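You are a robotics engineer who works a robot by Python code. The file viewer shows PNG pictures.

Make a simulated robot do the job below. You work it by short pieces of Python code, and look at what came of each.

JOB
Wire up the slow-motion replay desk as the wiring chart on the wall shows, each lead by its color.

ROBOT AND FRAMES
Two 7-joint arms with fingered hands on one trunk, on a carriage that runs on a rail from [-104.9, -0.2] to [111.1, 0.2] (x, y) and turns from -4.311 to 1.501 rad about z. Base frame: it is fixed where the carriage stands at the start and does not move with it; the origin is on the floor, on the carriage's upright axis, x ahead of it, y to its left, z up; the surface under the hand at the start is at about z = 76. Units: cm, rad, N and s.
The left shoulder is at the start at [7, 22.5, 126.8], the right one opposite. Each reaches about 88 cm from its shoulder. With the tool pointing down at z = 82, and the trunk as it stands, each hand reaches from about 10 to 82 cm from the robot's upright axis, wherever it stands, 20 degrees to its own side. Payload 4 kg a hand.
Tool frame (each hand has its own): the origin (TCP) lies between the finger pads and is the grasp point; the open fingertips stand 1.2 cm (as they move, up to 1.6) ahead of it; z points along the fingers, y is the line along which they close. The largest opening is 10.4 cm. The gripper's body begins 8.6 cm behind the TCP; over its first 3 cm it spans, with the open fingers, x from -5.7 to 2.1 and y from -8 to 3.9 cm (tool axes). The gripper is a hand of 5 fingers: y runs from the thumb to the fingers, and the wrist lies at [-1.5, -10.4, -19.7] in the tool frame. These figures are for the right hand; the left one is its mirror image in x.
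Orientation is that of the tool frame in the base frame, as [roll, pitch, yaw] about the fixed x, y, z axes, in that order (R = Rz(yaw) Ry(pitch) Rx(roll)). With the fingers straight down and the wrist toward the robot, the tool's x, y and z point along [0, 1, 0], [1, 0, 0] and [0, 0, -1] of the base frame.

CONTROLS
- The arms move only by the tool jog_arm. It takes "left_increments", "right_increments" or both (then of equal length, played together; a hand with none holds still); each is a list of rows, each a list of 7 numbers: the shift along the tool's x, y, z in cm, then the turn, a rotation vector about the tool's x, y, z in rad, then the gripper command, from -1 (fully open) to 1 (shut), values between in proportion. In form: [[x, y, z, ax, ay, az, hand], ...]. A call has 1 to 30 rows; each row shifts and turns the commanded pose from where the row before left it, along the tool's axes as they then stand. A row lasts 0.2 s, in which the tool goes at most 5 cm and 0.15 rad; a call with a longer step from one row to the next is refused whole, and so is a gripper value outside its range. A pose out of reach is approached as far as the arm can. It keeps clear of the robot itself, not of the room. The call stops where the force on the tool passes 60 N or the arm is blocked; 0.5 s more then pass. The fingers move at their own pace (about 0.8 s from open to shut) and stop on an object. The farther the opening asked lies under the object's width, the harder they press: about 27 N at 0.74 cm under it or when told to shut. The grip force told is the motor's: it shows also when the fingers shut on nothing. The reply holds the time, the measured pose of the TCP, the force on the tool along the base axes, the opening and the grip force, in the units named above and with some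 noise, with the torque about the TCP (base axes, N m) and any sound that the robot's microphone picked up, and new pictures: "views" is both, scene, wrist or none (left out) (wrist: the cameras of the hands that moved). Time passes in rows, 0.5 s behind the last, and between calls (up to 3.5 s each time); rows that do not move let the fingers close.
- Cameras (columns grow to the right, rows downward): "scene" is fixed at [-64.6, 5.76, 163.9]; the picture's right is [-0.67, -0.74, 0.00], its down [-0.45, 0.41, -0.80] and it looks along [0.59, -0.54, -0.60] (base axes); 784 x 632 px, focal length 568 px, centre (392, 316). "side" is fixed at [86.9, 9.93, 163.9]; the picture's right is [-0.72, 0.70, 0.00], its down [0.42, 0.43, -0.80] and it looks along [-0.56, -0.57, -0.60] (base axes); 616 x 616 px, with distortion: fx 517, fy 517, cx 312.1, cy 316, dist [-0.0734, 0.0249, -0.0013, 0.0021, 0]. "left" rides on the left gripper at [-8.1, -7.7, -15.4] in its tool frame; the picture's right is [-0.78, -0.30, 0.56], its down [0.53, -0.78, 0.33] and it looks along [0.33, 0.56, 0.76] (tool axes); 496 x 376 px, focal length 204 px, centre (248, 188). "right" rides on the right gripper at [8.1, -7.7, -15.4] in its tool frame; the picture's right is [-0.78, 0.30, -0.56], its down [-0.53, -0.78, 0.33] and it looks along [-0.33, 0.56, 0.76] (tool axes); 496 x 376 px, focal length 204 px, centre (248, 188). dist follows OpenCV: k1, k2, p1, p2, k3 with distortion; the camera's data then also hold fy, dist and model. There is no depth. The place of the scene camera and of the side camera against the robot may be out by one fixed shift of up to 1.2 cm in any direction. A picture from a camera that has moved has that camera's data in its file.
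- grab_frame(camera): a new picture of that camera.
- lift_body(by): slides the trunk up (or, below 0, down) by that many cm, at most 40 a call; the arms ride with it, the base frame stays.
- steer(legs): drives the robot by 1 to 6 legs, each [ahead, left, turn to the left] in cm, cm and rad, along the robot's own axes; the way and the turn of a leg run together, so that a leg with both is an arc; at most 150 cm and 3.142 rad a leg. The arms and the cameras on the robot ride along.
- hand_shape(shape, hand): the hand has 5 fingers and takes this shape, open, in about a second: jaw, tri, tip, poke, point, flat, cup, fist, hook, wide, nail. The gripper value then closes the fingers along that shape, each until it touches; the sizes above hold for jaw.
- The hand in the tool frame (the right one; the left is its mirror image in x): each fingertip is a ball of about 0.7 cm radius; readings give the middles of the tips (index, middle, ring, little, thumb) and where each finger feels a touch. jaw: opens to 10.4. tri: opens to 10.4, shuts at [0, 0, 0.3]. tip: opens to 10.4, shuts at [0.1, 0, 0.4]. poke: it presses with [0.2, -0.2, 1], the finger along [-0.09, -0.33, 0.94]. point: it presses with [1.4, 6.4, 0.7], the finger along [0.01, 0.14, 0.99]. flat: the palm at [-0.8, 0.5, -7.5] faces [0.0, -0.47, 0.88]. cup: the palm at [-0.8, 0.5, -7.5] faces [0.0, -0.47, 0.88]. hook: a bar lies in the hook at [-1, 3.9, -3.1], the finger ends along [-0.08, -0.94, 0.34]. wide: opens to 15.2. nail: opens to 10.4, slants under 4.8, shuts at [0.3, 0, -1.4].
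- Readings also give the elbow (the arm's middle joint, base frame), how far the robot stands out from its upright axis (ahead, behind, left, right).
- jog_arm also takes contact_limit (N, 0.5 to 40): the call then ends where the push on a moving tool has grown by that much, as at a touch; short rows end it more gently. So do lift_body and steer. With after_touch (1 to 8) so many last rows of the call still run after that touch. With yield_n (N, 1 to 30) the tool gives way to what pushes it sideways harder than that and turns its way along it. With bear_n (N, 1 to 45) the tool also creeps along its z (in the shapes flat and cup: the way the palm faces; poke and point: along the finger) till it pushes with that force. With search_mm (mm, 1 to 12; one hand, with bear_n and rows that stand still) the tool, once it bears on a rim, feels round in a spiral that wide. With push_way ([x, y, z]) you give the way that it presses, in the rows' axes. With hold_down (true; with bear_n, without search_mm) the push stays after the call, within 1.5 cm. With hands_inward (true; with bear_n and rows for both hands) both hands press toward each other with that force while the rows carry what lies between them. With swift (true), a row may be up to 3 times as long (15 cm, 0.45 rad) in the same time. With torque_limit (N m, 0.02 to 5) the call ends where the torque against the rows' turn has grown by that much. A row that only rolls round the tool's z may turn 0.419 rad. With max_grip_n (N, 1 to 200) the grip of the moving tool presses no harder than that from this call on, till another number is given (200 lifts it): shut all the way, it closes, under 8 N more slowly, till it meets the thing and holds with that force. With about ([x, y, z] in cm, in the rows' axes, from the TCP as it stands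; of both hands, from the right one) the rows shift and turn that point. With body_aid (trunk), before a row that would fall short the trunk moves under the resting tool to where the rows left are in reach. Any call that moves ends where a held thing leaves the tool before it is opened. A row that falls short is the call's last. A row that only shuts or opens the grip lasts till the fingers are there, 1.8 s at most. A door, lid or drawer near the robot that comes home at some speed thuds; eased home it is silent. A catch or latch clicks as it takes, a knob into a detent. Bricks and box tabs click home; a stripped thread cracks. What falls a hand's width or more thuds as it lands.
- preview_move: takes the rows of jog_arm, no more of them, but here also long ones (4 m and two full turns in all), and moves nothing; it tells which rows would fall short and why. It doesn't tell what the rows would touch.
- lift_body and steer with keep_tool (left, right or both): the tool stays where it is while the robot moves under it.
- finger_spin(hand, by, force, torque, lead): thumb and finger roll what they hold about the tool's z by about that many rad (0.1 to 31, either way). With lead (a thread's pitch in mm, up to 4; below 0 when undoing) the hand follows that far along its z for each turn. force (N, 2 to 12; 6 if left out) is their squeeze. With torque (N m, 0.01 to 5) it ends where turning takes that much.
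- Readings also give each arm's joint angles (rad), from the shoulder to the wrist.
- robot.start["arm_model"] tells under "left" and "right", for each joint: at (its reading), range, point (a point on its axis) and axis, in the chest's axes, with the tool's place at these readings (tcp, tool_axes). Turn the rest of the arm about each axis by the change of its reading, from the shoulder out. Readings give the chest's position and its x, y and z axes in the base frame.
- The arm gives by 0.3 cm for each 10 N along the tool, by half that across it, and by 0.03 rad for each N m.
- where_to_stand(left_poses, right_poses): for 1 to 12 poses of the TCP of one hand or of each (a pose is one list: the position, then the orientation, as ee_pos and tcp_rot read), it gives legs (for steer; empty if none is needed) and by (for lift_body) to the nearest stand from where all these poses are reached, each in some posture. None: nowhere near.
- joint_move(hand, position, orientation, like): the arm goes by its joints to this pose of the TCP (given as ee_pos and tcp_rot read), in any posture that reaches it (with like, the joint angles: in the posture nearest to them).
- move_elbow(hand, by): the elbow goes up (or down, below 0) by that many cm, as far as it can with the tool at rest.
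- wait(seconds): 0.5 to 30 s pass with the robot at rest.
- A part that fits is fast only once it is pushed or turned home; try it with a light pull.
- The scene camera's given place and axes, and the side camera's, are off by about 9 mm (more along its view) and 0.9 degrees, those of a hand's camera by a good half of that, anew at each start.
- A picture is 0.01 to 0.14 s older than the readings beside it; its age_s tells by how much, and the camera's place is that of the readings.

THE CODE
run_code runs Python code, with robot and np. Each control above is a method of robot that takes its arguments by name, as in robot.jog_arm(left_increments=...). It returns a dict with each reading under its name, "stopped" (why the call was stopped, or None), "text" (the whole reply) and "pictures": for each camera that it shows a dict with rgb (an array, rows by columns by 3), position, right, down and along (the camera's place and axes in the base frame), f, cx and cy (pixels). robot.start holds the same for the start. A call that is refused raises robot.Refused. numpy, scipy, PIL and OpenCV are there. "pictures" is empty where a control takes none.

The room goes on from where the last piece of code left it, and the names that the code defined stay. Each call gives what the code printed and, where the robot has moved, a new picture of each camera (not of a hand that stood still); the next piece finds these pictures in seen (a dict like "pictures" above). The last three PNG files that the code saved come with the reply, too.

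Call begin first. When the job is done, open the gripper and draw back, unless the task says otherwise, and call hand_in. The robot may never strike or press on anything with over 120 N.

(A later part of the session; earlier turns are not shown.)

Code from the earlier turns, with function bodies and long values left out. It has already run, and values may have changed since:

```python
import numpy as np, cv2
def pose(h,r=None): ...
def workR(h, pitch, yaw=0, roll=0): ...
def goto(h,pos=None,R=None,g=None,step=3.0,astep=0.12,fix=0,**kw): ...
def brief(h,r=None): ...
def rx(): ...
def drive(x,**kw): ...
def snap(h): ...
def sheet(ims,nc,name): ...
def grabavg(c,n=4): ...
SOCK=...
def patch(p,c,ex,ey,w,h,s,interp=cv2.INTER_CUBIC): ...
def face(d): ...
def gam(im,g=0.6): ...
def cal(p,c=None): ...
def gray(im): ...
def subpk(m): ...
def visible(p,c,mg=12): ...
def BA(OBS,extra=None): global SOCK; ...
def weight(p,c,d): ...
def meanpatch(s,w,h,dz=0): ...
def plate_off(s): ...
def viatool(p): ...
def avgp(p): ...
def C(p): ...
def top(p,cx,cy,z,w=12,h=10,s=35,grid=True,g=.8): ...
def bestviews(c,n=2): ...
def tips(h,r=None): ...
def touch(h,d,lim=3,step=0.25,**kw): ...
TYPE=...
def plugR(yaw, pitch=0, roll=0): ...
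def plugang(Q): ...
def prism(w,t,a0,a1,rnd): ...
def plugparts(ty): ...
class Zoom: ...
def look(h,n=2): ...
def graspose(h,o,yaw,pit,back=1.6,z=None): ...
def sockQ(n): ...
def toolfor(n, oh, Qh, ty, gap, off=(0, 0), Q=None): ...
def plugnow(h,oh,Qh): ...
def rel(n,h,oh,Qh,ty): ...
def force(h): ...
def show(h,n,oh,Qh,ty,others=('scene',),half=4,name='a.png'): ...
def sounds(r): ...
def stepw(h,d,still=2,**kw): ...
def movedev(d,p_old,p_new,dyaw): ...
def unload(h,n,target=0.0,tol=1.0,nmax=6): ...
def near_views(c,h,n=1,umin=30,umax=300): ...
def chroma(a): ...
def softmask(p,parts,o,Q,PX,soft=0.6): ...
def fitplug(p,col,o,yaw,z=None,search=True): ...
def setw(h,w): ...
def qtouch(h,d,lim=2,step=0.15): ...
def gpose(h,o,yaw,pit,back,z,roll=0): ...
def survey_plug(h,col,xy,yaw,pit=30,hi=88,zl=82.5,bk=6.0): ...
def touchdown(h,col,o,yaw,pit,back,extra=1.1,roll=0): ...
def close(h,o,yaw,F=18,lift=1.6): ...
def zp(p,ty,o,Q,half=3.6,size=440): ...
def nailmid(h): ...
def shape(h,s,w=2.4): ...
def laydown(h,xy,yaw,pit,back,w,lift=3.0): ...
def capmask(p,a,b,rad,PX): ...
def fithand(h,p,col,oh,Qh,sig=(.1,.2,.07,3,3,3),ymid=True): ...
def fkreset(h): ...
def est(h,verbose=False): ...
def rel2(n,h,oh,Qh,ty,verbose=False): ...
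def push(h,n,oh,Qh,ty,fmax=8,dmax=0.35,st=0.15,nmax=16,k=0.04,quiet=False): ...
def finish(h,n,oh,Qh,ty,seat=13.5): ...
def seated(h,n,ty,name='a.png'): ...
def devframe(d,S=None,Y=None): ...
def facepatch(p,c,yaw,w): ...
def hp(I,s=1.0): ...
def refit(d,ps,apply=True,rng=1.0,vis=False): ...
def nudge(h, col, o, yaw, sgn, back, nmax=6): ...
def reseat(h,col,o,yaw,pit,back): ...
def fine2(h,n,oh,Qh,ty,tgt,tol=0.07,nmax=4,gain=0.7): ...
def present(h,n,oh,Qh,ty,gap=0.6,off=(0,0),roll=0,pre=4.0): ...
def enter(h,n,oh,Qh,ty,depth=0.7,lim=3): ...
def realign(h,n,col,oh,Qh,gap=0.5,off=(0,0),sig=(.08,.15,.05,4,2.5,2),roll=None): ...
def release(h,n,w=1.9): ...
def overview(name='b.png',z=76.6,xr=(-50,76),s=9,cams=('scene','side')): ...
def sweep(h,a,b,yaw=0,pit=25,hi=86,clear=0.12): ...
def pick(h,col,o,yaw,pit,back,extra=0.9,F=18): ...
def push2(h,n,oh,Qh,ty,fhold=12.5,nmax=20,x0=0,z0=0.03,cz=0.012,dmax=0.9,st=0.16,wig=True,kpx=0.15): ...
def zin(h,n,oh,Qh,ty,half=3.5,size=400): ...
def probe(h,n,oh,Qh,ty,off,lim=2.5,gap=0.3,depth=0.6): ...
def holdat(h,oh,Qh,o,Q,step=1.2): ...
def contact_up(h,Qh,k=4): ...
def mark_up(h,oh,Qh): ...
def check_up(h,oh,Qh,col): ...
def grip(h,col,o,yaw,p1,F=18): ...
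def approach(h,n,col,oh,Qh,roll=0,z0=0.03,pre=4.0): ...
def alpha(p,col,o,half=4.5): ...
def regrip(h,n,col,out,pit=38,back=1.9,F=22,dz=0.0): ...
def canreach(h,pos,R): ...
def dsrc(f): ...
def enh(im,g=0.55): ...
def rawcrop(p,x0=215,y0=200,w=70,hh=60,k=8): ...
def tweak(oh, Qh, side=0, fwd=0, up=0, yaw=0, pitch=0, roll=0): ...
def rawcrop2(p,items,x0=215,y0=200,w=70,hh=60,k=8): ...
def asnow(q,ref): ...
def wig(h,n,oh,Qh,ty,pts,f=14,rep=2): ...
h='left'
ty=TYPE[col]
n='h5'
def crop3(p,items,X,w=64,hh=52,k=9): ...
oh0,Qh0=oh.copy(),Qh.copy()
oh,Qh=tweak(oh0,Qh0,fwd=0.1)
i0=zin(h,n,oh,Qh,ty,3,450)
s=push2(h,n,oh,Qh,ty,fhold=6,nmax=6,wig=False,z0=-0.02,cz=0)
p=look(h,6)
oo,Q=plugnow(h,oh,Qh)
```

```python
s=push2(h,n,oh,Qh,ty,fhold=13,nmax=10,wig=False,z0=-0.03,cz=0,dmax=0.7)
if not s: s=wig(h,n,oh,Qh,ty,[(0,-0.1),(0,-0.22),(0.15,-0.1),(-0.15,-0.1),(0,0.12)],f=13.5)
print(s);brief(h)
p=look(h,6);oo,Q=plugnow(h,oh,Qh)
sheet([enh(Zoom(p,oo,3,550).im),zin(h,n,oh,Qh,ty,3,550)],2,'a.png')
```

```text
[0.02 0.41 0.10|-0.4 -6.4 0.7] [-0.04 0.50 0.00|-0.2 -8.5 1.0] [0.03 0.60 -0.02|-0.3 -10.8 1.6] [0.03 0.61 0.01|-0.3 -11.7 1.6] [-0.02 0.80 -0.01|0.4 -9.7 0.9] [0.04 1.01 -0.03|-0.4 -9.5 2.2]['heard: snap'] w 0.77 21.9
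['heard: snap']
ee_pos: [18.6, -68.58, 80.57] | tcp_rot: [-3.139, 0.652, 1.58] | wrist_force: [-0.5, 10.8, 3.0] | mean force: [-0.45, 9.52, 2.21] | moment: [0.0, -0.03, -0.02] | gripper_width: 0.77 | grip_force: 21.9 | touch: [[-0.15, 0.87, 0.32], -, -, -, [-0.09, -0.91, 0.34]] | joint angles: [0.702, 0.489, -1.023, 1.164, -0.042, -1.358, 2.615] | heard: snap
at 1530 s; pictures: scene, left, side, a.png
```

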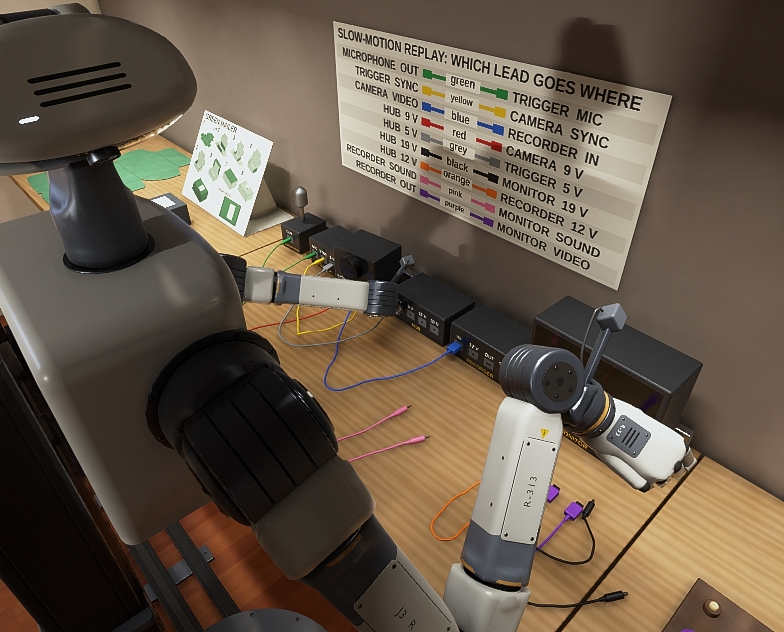

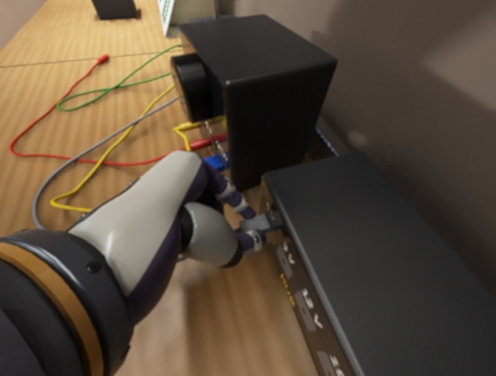

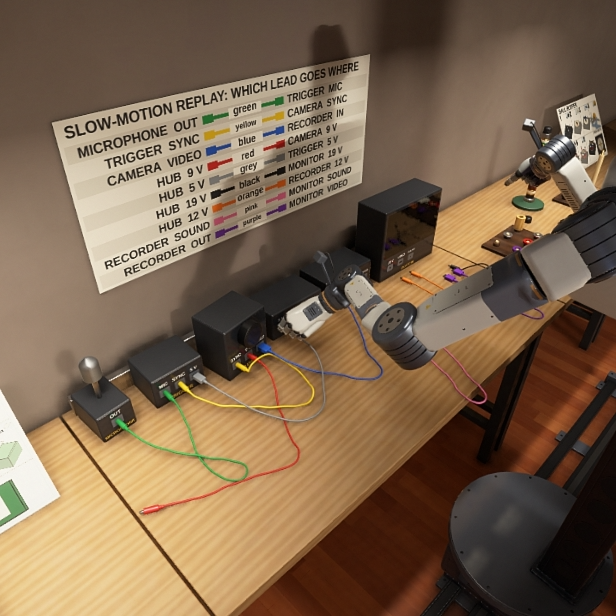

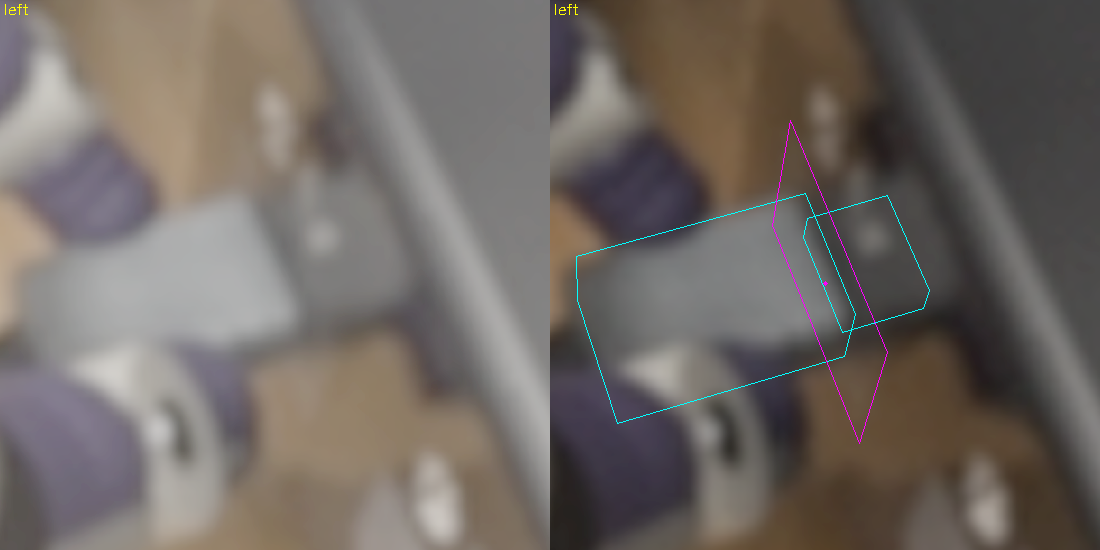

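```python
finish(h,n,oh,Qh,ty,seat=12)
P,R=pose(h)
goto(h,np.array([20,-54,96.]),workR(h,28,0))
shape(h,'nail',1.9)
drive(32)
col='red';ty=TYPE[col];n='h9'
goto(h,np.array([66,-48,92.]),workR(h,27,58))
p,o,yaw,s=survey_plug(h,col,(72.3,-49.8),62,pit=27,zl=82.5,bk=5.5)
sheet([zp(p,ty,o,plugR(yaw),size=500)],1,'a.png');brief(h)
```

```text
[0.07 1.01 -0.03|1.0 -11.2 1.5] [0.08 1.10 -0.07|0.1 -13.4 2.0] w 0.77 21.7
pull test [-0.79  3.36 -0.52] moved -0.06 depth 0.79 [] [ 0.76 -1.16 -0.64]
goto off by 1.75 0.235
goto off by 0.58 0.011
fit [ 71.62 -49.41  76.5 ] 64.4 0.69
ee_pos: [67.32, -47.57, 81.05] | tcp_rot: [-3.135, 0.477, 2.649] | wrist_force: [-0.6, 0.6, -0.6] | mean force: [0.19, -0.14, 0.06] | moment: [0.02, 0.0, 0.01] | gripper_width: 1.85 | grip_force: 0.1 | joint angles: [0.304, -0.063, 0.106, 1.419, -0.85, -2.004, 2.529]
at 1558 s; pictures: scene, right, left, side, a.png
```

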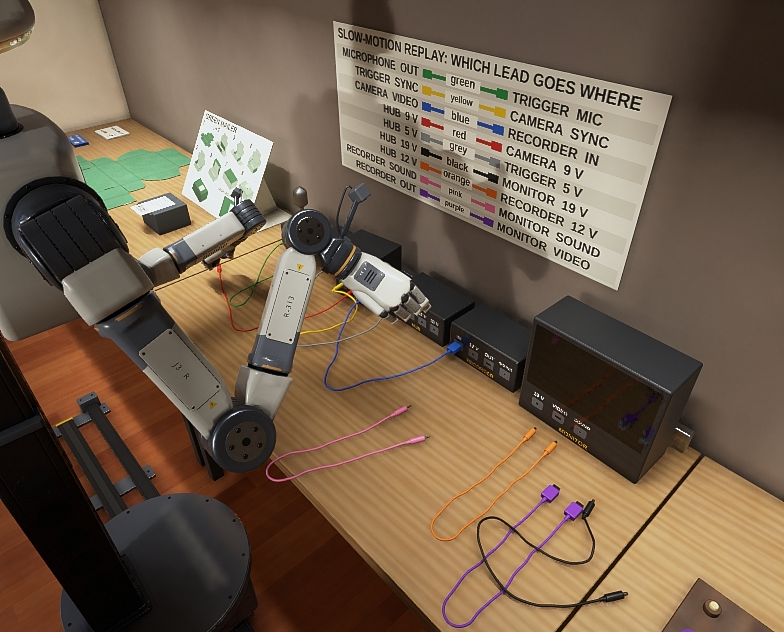

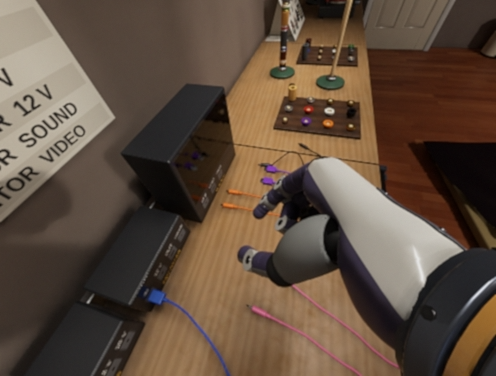

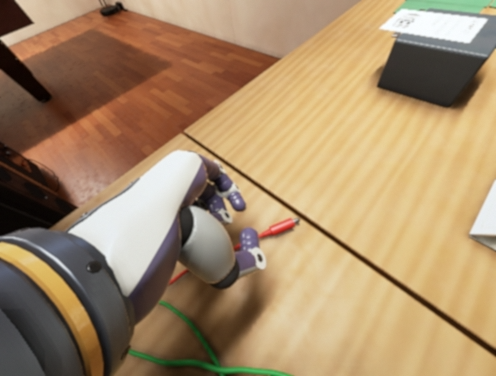

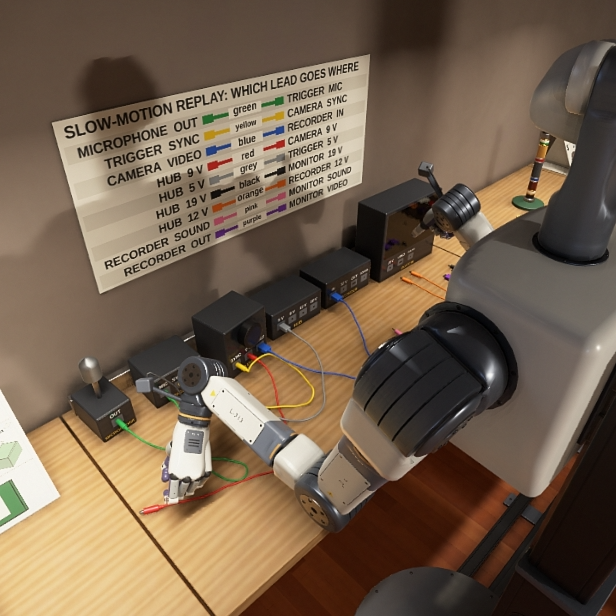

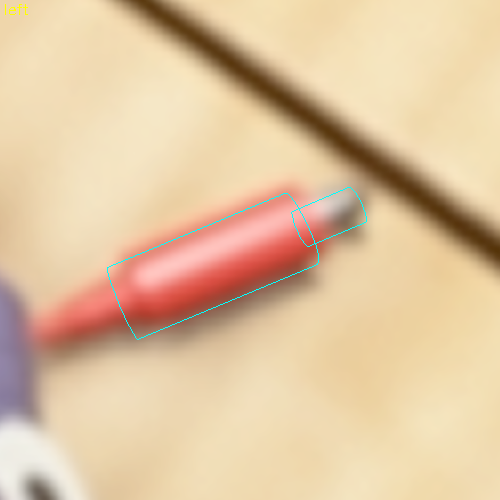

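```python
res=pick(h,col,o,yaw,27,1.7)
print(res);brief(h)
```

```text
goto off by 0.42 0.008
touch True None tips rel [[1.8, -1.53, 0.35], [-1.82, -1.56, 0.39]] z [76.85 76.89] q [0.375, -0.017, 0.171, 1.14, -0.787, -1.85, 2.672]
shut w 1.08 5.1 [[-0.07, 1.09, -1.08], None, None, None, [-0.08, -0.98, -1.28]]
held w 0.62 8.3 [[-0.35, 0.46, -1.24], None, None, None, [-0.34, -0.67, -1.36]] [-0.34, 0.89, -1.38] [-0.33, -1.19, -1.45]
inhand d(side,fwd,up,yaw,pitch,roll) [-0.08  0.01  0.04 -5.31 -2.26 -0.12] tip shift [-0.32 -0.   -0.06]
up0 1.16 1.03
(array([-1.58, -0.09, -0.29]), array([[-0.08, -0.87, -0.49],
       [ 1.  , -0.1 , -0.  ],
       [ 0.05,  0.49, -0.87]]))
ee_pos: [70.45, -48.9, 76.85] | tcp_rot: [-3.14, 0.476, 2.698] | wrist_force: [0.0, 0.0, -0.1] | mean force: [-0.36, 0.15, -0.03] | moment: [-0.04, 0.01, -0.01] | gripper_width: 0.62 | grip_force: 8.1 | touch: [[-0.34, 0.5, -1.17], -, -, -, [-0.35, -0.63, -1.32]] | joint angles: [0.372, -0.019, 0.168, 1.192, -0.796, -1.885, 2.641]
at 1574 s; pictures: scene, left, side, c.png
```

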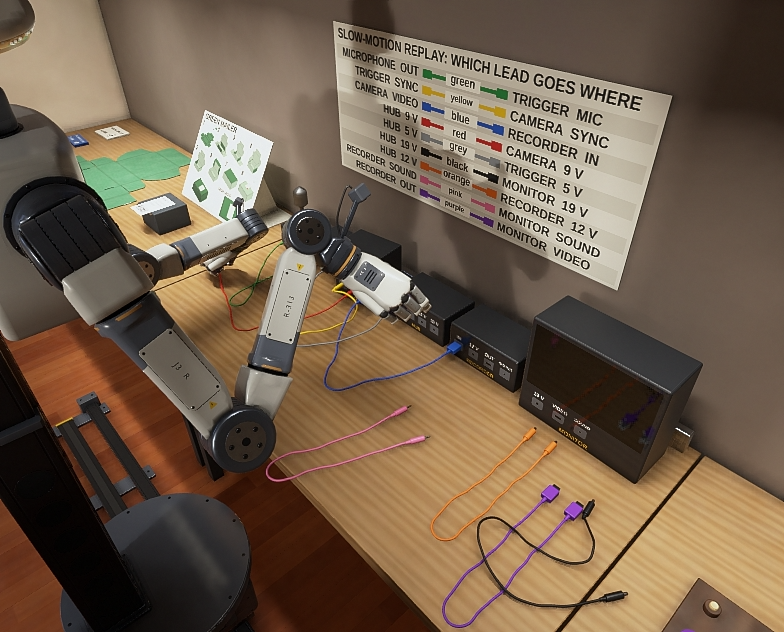

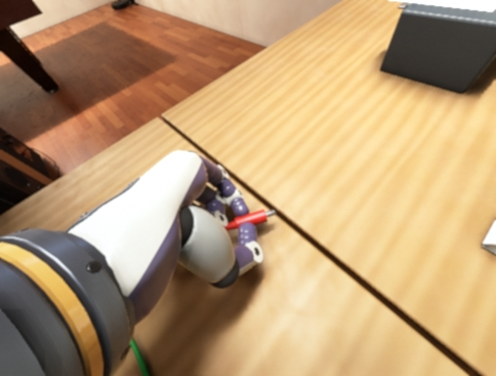

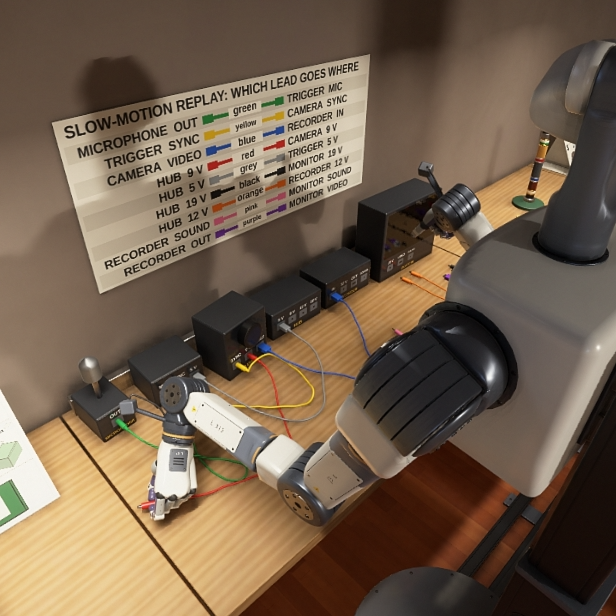

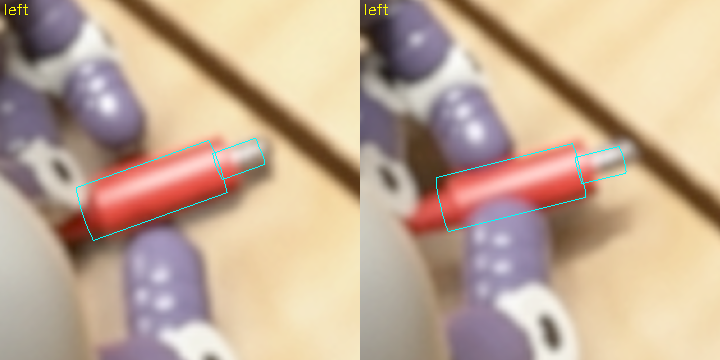

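```python
oh,Qh=res
oh,Qh=tweak(oh,Qh,side=0.08,yaw=4,pitch=2,fwd=0.1)
P,R=pose(h)
goto(h,np.array([68,-47,82.]),workR(h,27,45),step=0.8,astep=0.06)
goto(h,np.array([63,-44,92.]),workR(h,27,10),step=1.0,astep=0.06)
r=drive(5,contact_limit=4);print(r['stopped'],rx())
r=drive(-18,contact_limit=4);print(r['stopped'],rx())
goto(h,np.array([14.5,-54,86.]),workR(h,27,0),step=1.0,astep=0.06)
p=look(h,4)
oh,Qh=fithand(h,p,col,oh,Qh,sig=(0.15,0.3,0.07,6,3,3))
oo,Q=plugnow(h,oh,Qh)
refit('hub',[p],False)
brief(h)
sheet([zp(p,ty,oo,Q,size=450)],1,'a.png')
```

```text
None 4.74
None -18.05
inhand d(side,fwd,up,yaw,pitch,roll) [-0.18  0.12 -0.    1.92  0.69 -0.23] tip shift [-0.09  0.12  0.03]
refit hub dx,dy [0.02 0.04] dyaw -0.25 ncc [0.96]
ee_pos: [14.59, -53.98, 85.72] | tcp_rot: [-3.141, 0.469, 1.574] | wrist_force: [-0.2, -0.2, -1.0] | mean force: [0.05, 0.03, -0.08] | moment: [0.01, 0.01, 0.03] | gripper_width: 0.61 | grip_force: 8.2 | touch: [[-0.31, 0.39, -1.11], -, -, -, [-0.31, -0.67, -1.26]] | joint angles: [0.099, 0.218, -0.136, 1.834, -0.494, -1.602, 1.834]
at 1593 s; pictures: scene, right, left, side, a.png
```

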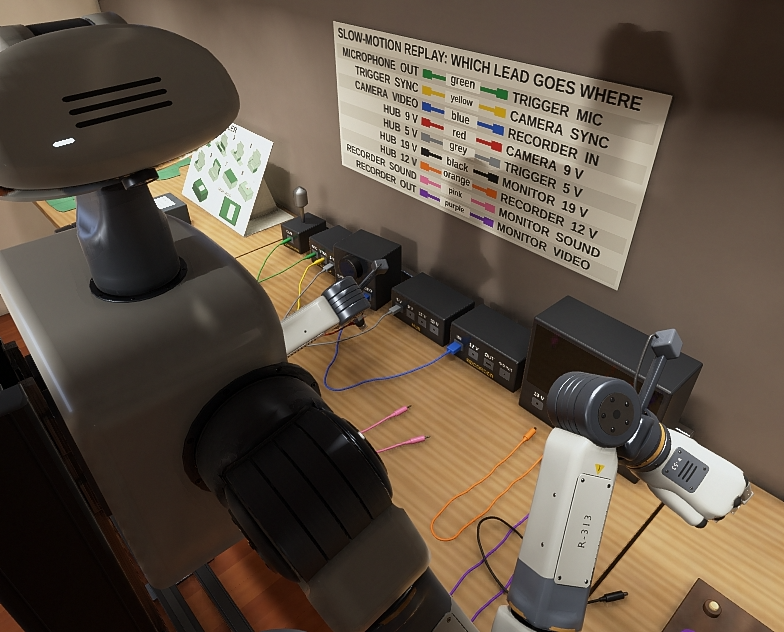

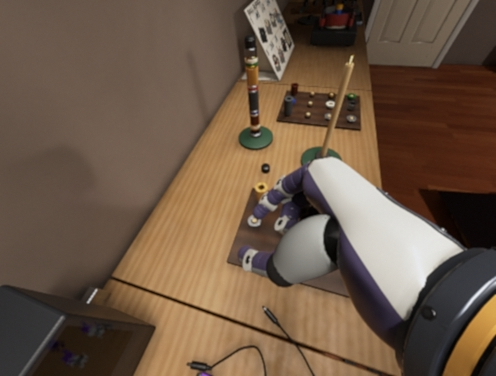

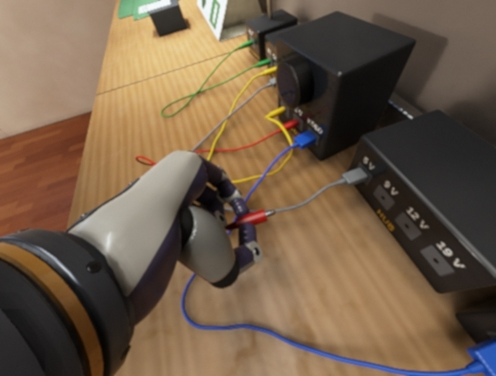

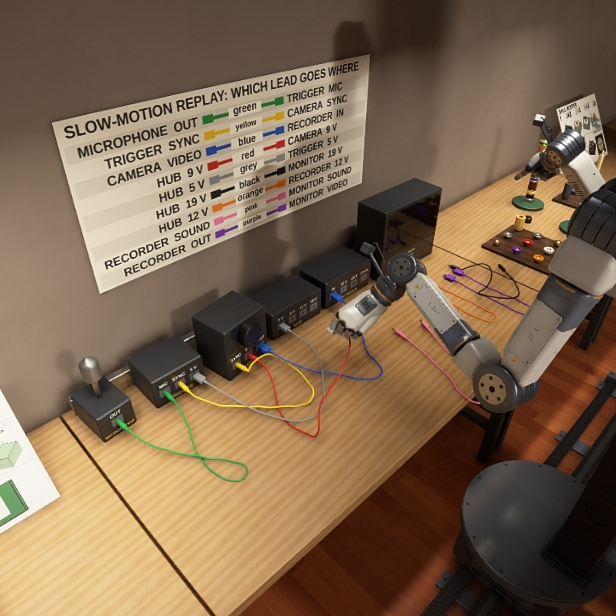

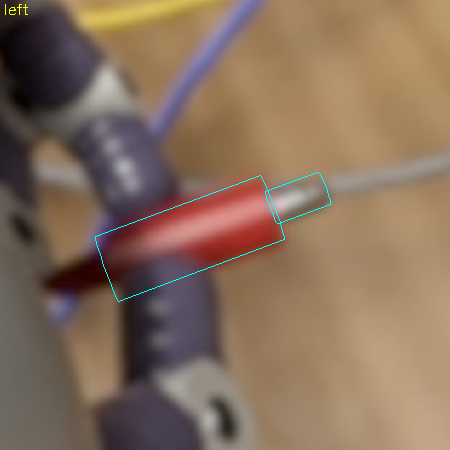

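```python
oh,Qh,e=approach(h,n,col,oh,Qh,roll=20)
print(e);brief(h)
```

```text
presented [ 0.07 -0.75  0.01] [ 0.38 -0.31 20.2 ] q [0.538, 0.131, -0.396, 0.906, -0.806, -1.354, 2.164] [[-0.25, 0.55, -1.22], None, None, None, [-0.27, -0.75, -1.2]]
height in pinch: touch -0.07 model -0.0
inhand d(side,fwd,up,yaw,pitch,roll) [ 0.09  0.    0.01 -0.77  0.28  0.41] tip shift [ 0.05 -0.    0.03]
realigned [-0.05 -0.63  0.08] [ 0.49  0.16 21.05]
inhand d(side,fwd,up,yaw,pitch,roll) [-0.04  0.01  0.    0.06  0.17  0.33] tip shift [-0.03  0.01  0.01]
enter [-0.03 -0.67  0.04] -> [-0.07  0.02  0.18] F [ 0.47 -1.93  0.17] True []
[-0.07  0.02  0.18]
ee_pos: [14.81, -68.04, 78.94] | tcp_rot: [2.738, 0.436, 1.408] | wrist_force: [-0.3, 1.7, -0.3] | mean force: [0.18, 2.8, -0.38] | moment: [0.0, -0.01, -0.04] | gripper_width: 0.6 | grip_force: 12.3 | touch: [[-0.12, 0.34, -1.14], -, -, -, [-0.34, -0.69, -1.16]] | joint angles: [0.576, 0.11, -0.4, 0.833, -0.824, -1.349, 2.199]
at 1609 s; pictures: scene, left, side, a.png
```

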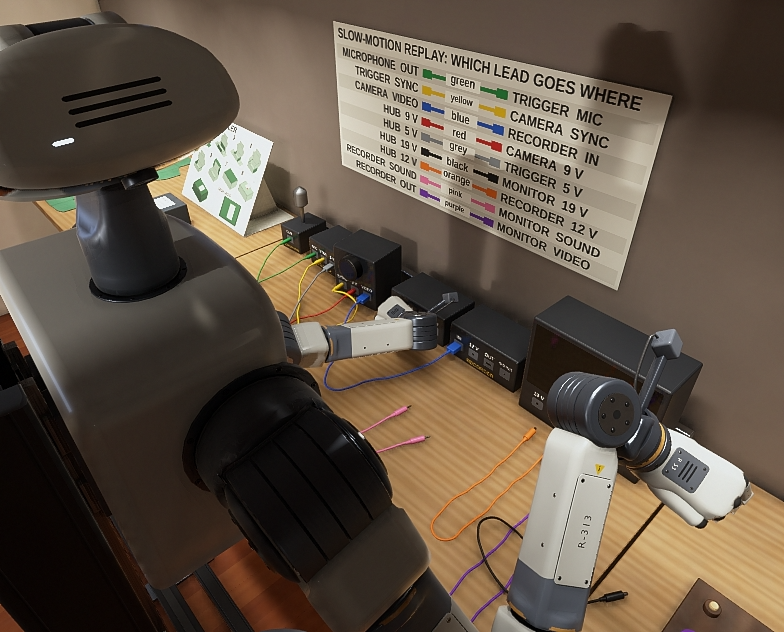

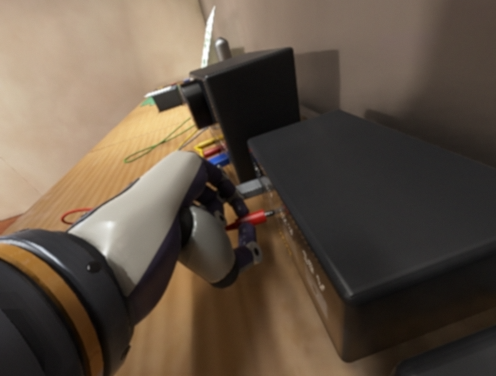

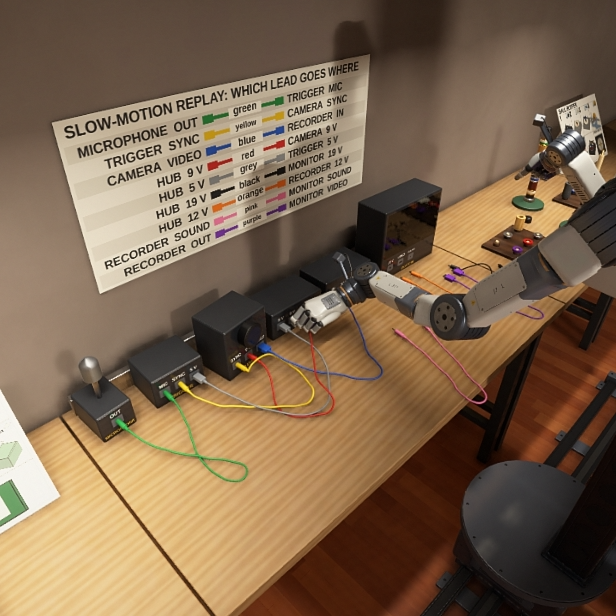

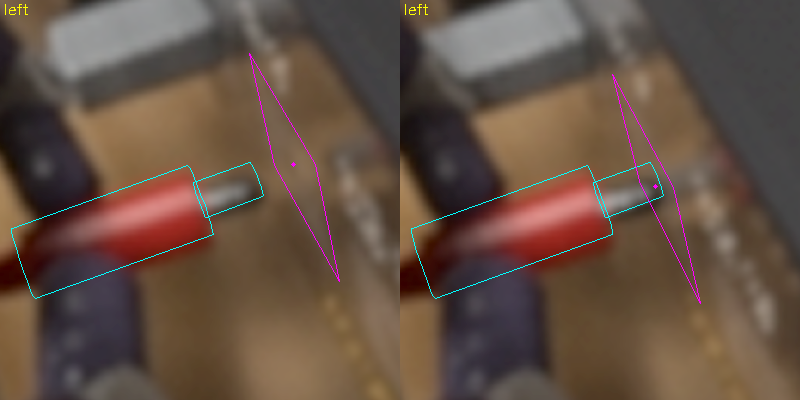

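```python
for off in [(0.03,0.0),(0.15,0.1),(0.03,-0.15),(0.15,-0.05),(-0.1,0.0)]:
    e,F=probe(h,n,oh,Qh,ty,off,lim=3)
    if e[1]+0.04*F[1]>0.08: break
sheet([zin(h,n,oh,Qh,ty,3,450)],1,'a.png')
```

```text
probe (0.03, 0.0) from [-0.02 -0.31 -0.  ] to [ 0.11  0.13 -0.01] F [ 0.43 -0.35 -0.13] True []
at 1613 s; pictures: scene, side, a.png
```

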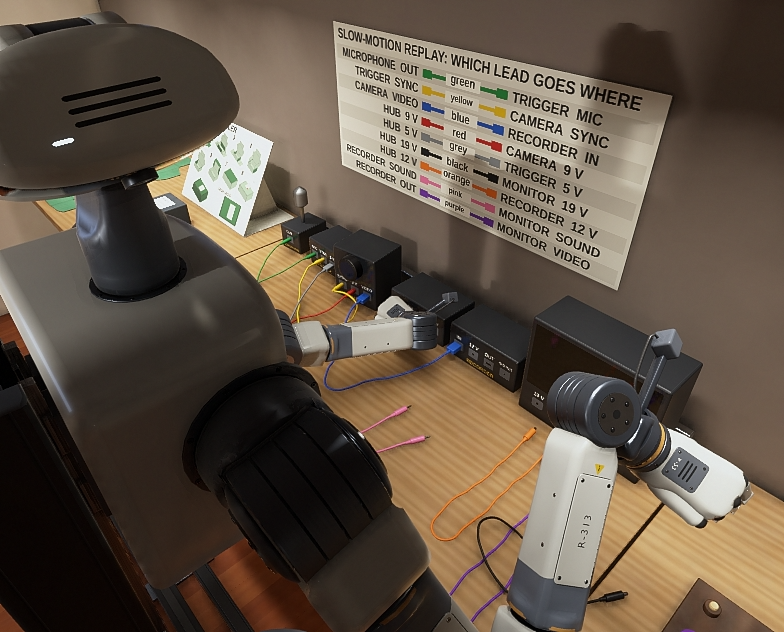

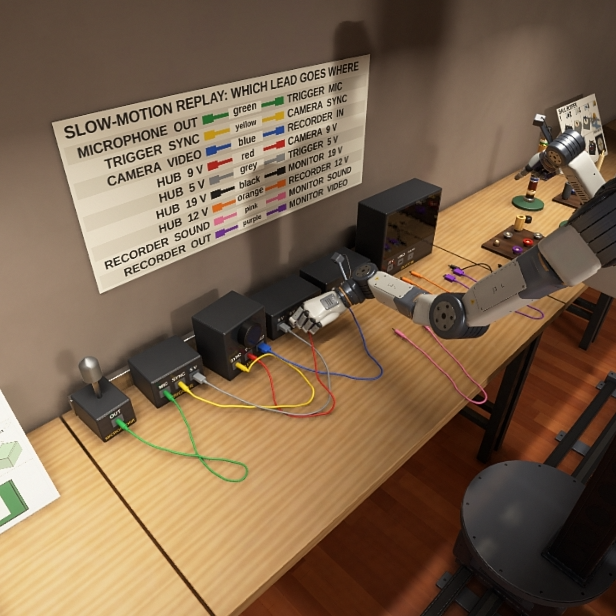

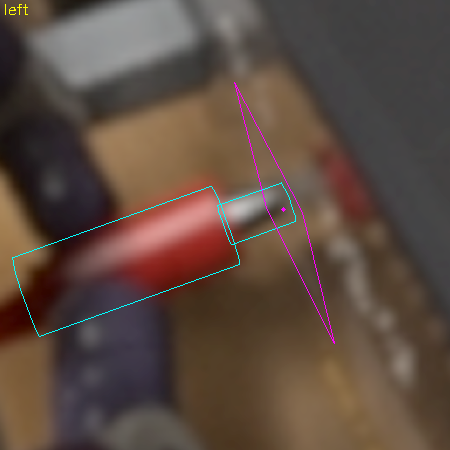

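```python
s=push2(h,n,oh,Qh,ty,fhold=7,nmax=6,wig=False,z0=0.0,x0=0.05)
print(s);brief(h)
sheet([zin(h,n,oh,Qh,ty,3,450)],1,'a.png')
```

```text
[-0.03 0.17 0.00|0.5 -2.1 0.3] [0.00 0.29 0.02|-0.3 -4.0 -0.3] [0.11 0.47 0.03|0.3 -6.5 -0.5] w 0.51 18.1
[]
ee_pos: [14.92, -68.51, 78.72] | tcp_rot: [2.739, 0.435, 1.411] | wrist_force: [0.8, 7.3, -0.1] | mean force: [0.24, 6.55, -0.52] | moment: [-0.05, 0.0, -0.03] | gripper_width: 0.51 | grip_force: 18.1 | touch: [[-0.33, 0.44, -1.07], -, -, -, [-0.33, -0.69, -1.03]] | joint angles: [0.597, 0.105, -0.396, 0.789, -0.826, -1.333, 2.21]
at 1617 s; pictures: scene, side, a.png
```

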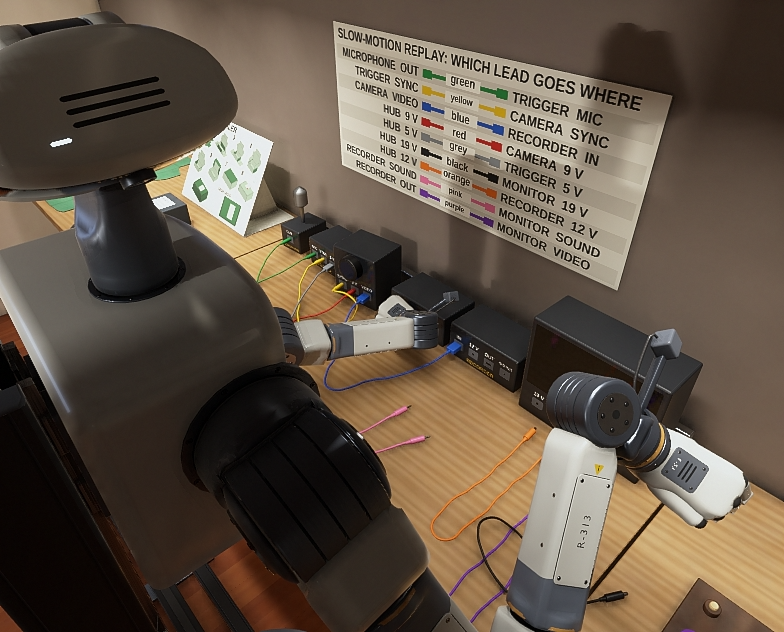

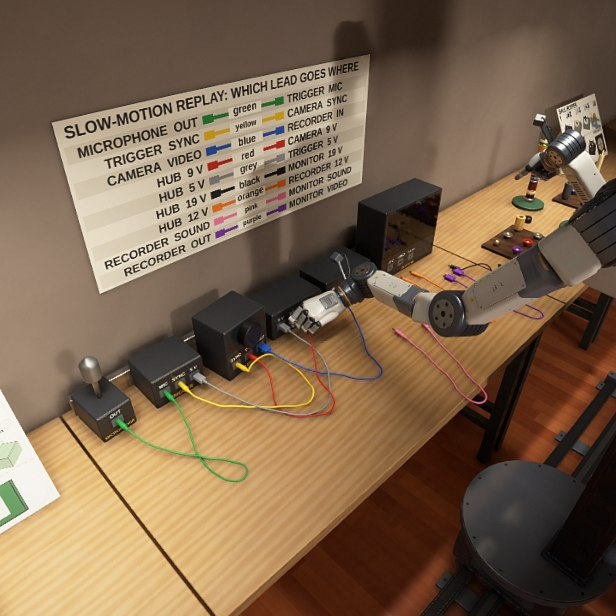

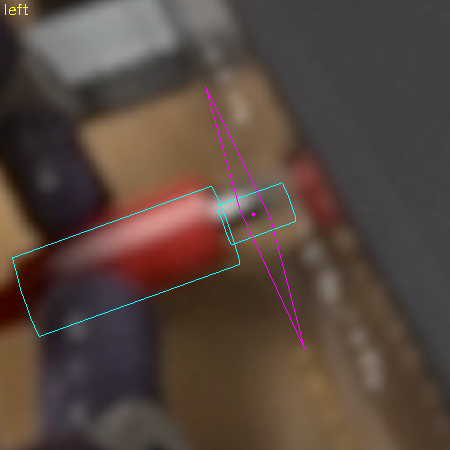

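```python
s=push2(h,n,oh,Qh,ty,fhold=13.5,nmax=14,dmax=0.8,x0=0.05,z0=0.0)
print(s);brief(h)
sheet([zin(h,n,oh,Qh,ty,3,450)],1,'a.png')
```

```text
[0.08 0.49 -0.02|0.4 -7.3 -0.8] [0.08 0.56 0.08|0.3 -9.7 -0.8] [0.13 0.62 0.06|0.3 -10.3 -0.4] [0.07 0.75 0.04|1.2 -12.3 -0.1] [0.09 1.30 0.27|1.8 -6.9 0.8]['heard: snap'] w 0.58 18.5
['heard: snap']
ee_pos: [14.87, -69.41, 78.97] | tcp_rot: [2.748, 0.434, 1.417] | wrist_force: [1.2, 4.9, -0.7] | mean force: [1.73, 6.93, 0.83] | moment: [-0.05, 0.04, 0.05] | gripper_width: 0.58 | grip_force: 18.5 | touch: [[-0.61, 0.63, -0.85], -, -, -, [-0.34, -0.6, -0.92]] | joint angles: [0.635, 0.093, -0.394, 0.733, -0.824, -1.318, 2.22] | heard: snap
at 1622 s; pictures: scene, left, side, a.png
```

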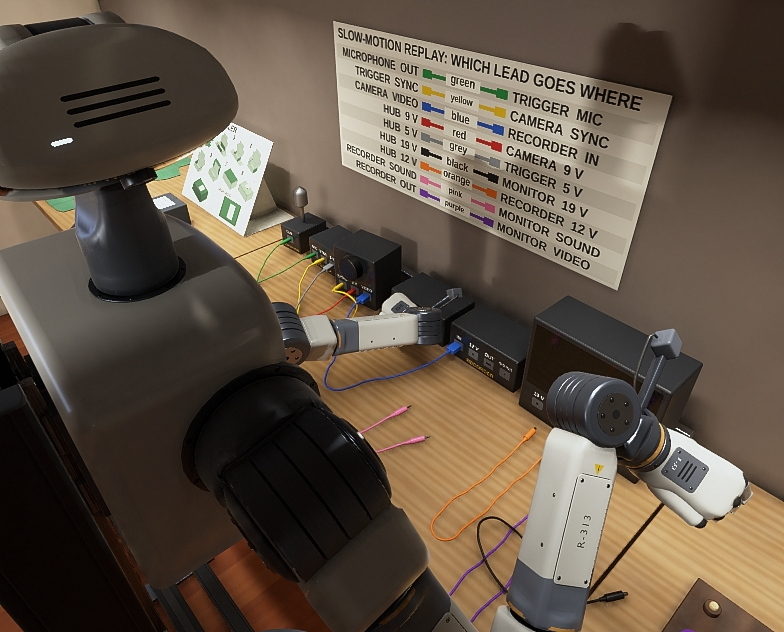

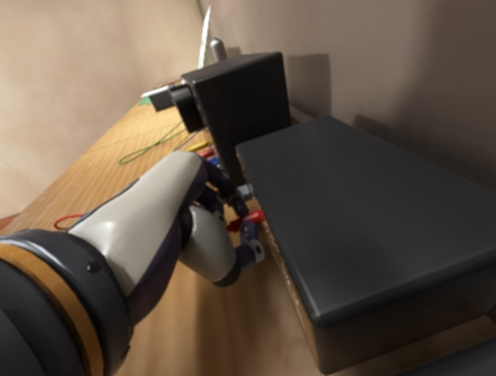

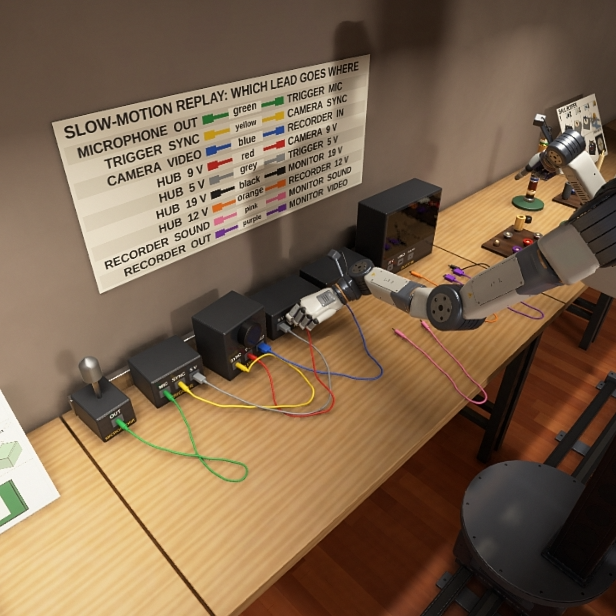

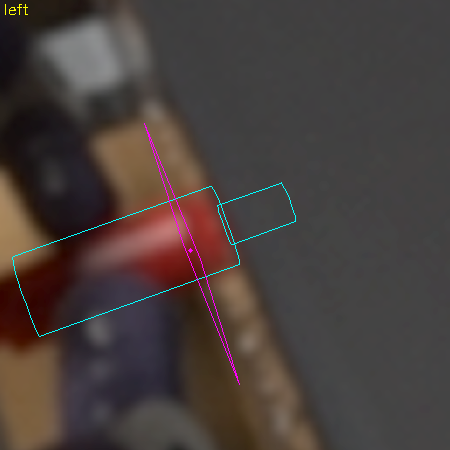

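```python
finish(h,n,oh,Qh,ty,seat=11)
p=look(h,4);refit('hub',[p],False)
a=Zoom(p,SOCK['h9']+np.array([1,1.5,0]),5,450).sock('h9').im
goto(h,np.array([10,-52,92.]),workR(h,27,0))
goto('right',np.array([rx()-36,-48,114.]),workR('right',40,0))
drive(-46)
col='orange';ty=TYPE[col];n='h12'
goto(h,np.array([-26,-54,88.]),workR(h,27,0))
p,o,yaw,s=survey_plug(h,col,(-26.5,-65.1),0,pit=27,zl=82.5,bk=5.5)
sheet([a,zp(p,ty,o,plugR(yaw),size=450)],2,'a.png');brief(h)
```

```text
[-0.02 1.49 0.31|1.4 -4.3 1.0] [0.03 1.48 0.27|0.1 -5.4 0.9] [0.03 1.51 0.23|-0.5 -8.2 1.0] [-0.02 1.58 0.25|0.5 -10.7 0.7] w 0.64 17.8
pull test [-0.68  1.48  0.11] moved -0.01 depth 1.51 [] [ 0.33 -0.02 -0.12]
refit hub dx,dy [ 0.14 -0.02] dyaw -0.17 ncc [0.9]
goto off by 0.49 0.005
fit [-26.55 -64.84  76.5 ] 3.7 0.84
ee_pos: [-26.35, -60.25, 81.08] | tcp_rot: [-3.14, 0.475, 1.57] | wrist_force: [-0.4, -0.1, 0.2] | mean force: [-0.2, -0.36, -0.15] | moment: [0.0, 0.01, -0.03] | gripper_width: 1.98 | grip_force: 0.0 | joint angles: [0.333, 0.103, -0.436, 1.442, -0.546, -1.607, 2.126]
at 1647 s; pictures: scene, right, left, side, a.png
```

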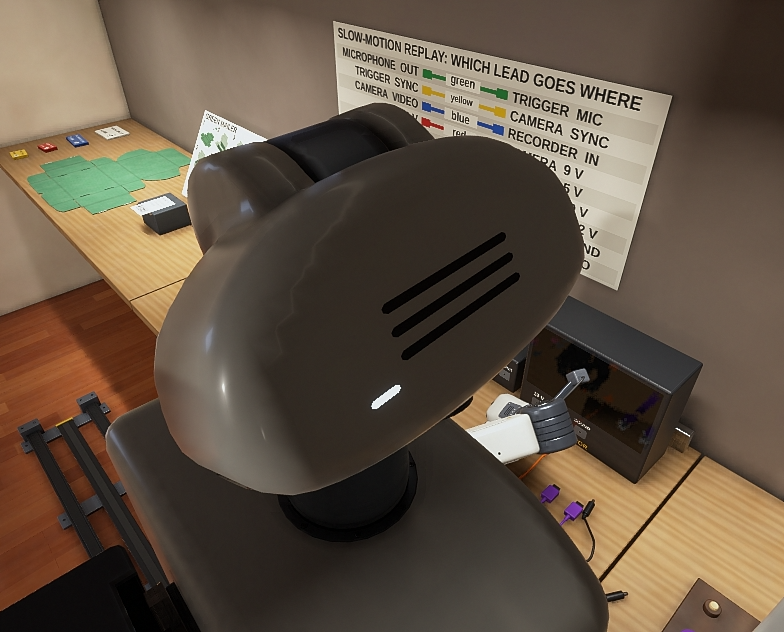

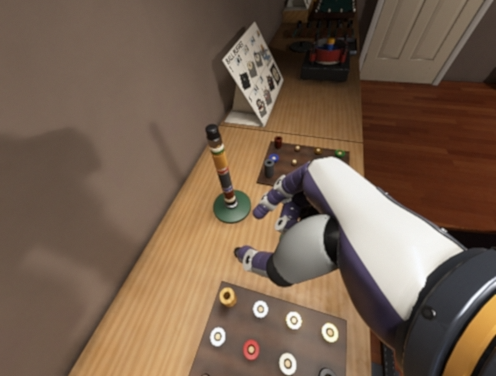

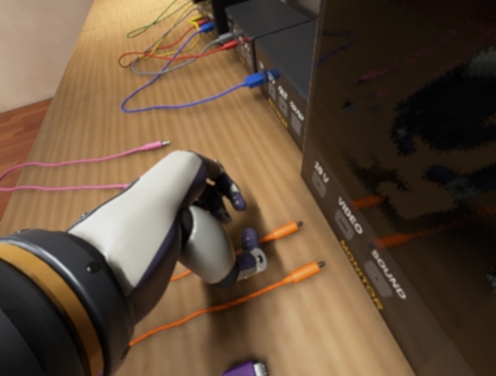

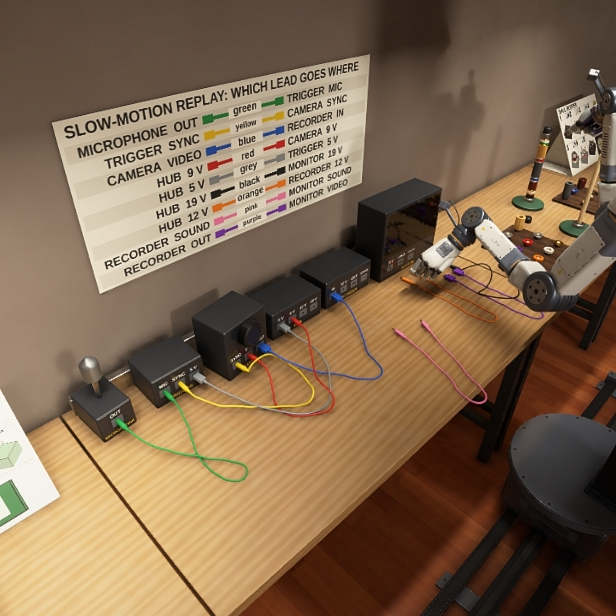

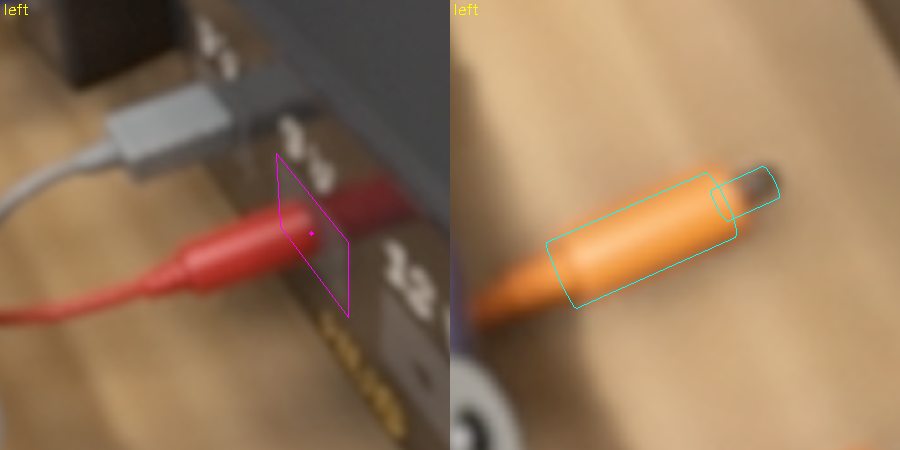

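```python
o=o+plugR(yaw)@np.array([0.05,0.12,0])
res=pick(h,col,o,yaw,27,1.7)
print(res);brief(h)
```

```text
touch True [[0.28, 2.03, -0.87], None, None, None, [0.16, -2.06, -0.87]] tips rel [[1.67, -1.78, 0.33], [-1.81, -1.87, 0.37]] z [76.83 76.87] q [0.452, 0.023, -0.412, 1.061, -0.588, -1.445, 2.286]
shut w 0.96 4.1 [[-0.38, 0.68, -1.27], None, None, None, [-0.24, -0.82, -1.37]]
held w 0.6 7.6 [[-0.27, 0.48, -1.36], None, None, None, [-0.31, -0.72, -1.36]] [-0.36, 0.93, -1.3] [-0.3, -1.27, -1.57]
inhand d(side,fwd,up,yaw,pitch,roll) [ 0.01 -0.12  0.04 -2.53 -0.45  0.71] tip shift [-0.1  -0.12  0.01]
up0 1.26 1.16
(array([-1.75, -0.16, -0.4 ]), array([[-0.05, -0.89, -0.46],
       [ 1.  , -0.05, -0.01],
       [ 0.01,  0.46, -0.89]]))
ee_pos: [-26.51, -63.43, 76.8] | tcp_rot: [-3.139, 0.473, 1.642] | wrist_force: [0.4, -0.4, -0.8] | mean force: [0.11, -0.26, -0.58] | moment: [0.02, 0.0, 0.01] | gripper_width: 0.6 | grip_force: 7.8 | touch: [[-0.26, 0.51, -1.33], -, -, -, [-0.32, -0.74, -1.33]] | joint angles: [0.443, 0.028, -0.407, 1.117, -0.586, -1.48, 2.257]
at 1663 s; pictures: scene, left, side, c.png
```

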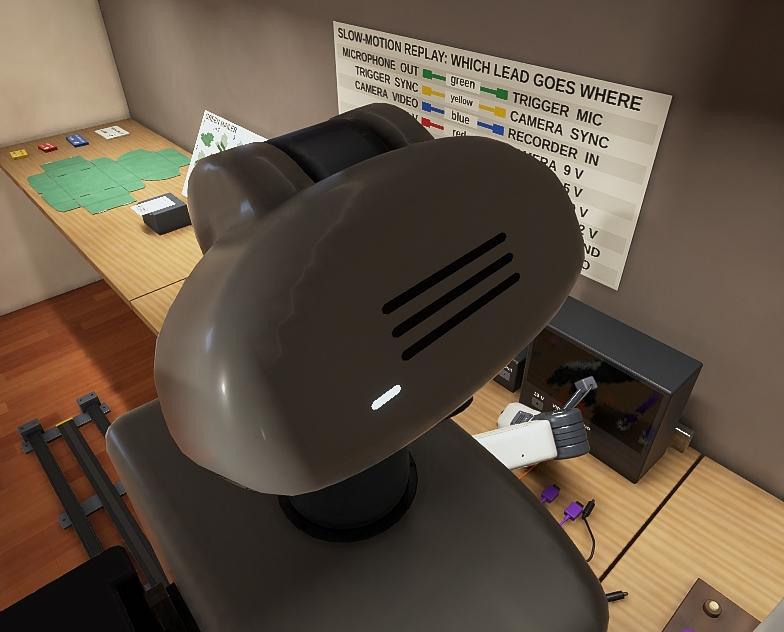

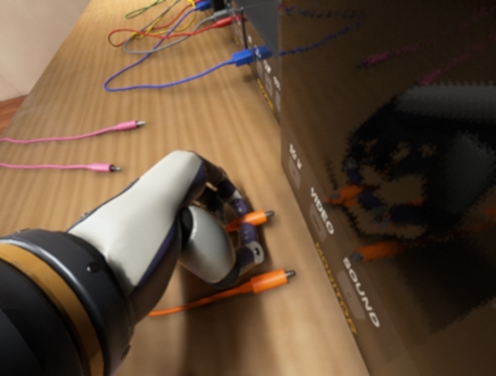

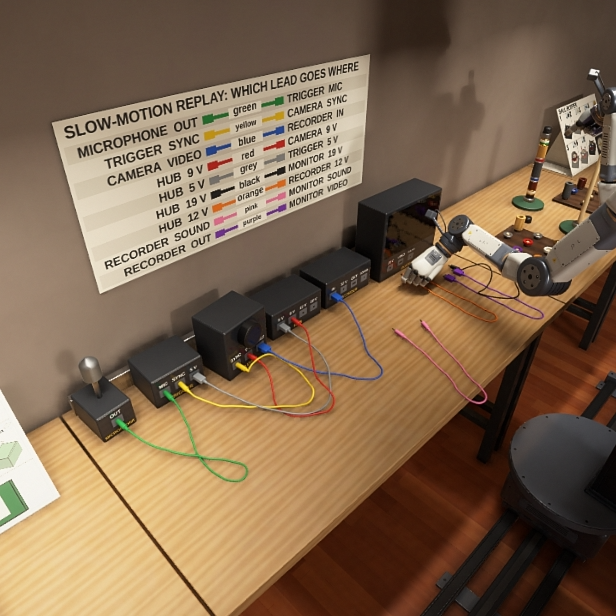

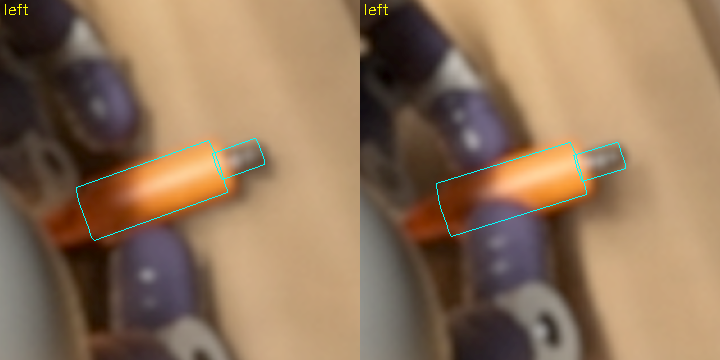

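```python
oh,Qh=res
goto(h,np.array([-25,-61,84.]),workR(h,27,0),step=0.8,astep=0.06)
goto(h,np.array([-12,-61,84.]),workR(h,27,0),step=1.0,astep=0.06)
r=drive(-23,contact_limit=4);print(r['stopped'],rx())
goto(h,np.array([10.5,-60,83.5]),workR(h,27,0),step=1.0,astep=0.06)
p=look(h,4)
oh,Qh=fithand(h,p,col,oh,Qh,sig=(0.15,0.3,0.07,5,3,3))
oo,Q=plugnow(h,oh,Qh)
refit('hub',[p],False)
brief(h)
sheet([zp(p,ty,oo,Q,size=450),Zoom(p,SOCK['h12'],5,450).sock('h12').sock('h19').im],2,'a.png')
```

```text
None -22.85
inhand d(side,fwd,up,yaw,pitch,roll) [-0.03  0.06  0.01  3.64  1.44  0.63] tip shift [0.14 0.06 0.07]
refit hub dx,dy [-0. -0.] dyaw -0.09 ncc [0.94]
ee_pos: [10.58, -60.06, 83.52] | tcp_rot: [-3.139, 0.475, 1.573] | wrist_force: [1.1, -0.7, 0.2] | mean force: [0.01, -0.12, 0.12] | moment: [0.02, 0.01, 0.02] | gripper_width: 0.6 | grip_force: 8.4 | touch: [[-0.29, 0.44, -1.24], -, -, -, [-0.28, -0.67, -1.28]] | joint angles: [0.284, 0.342, -0.309, 1.573, -0.349, -1.553, 2.012]
at 1676 s; pictures: scene, right, left, side, a.png
```

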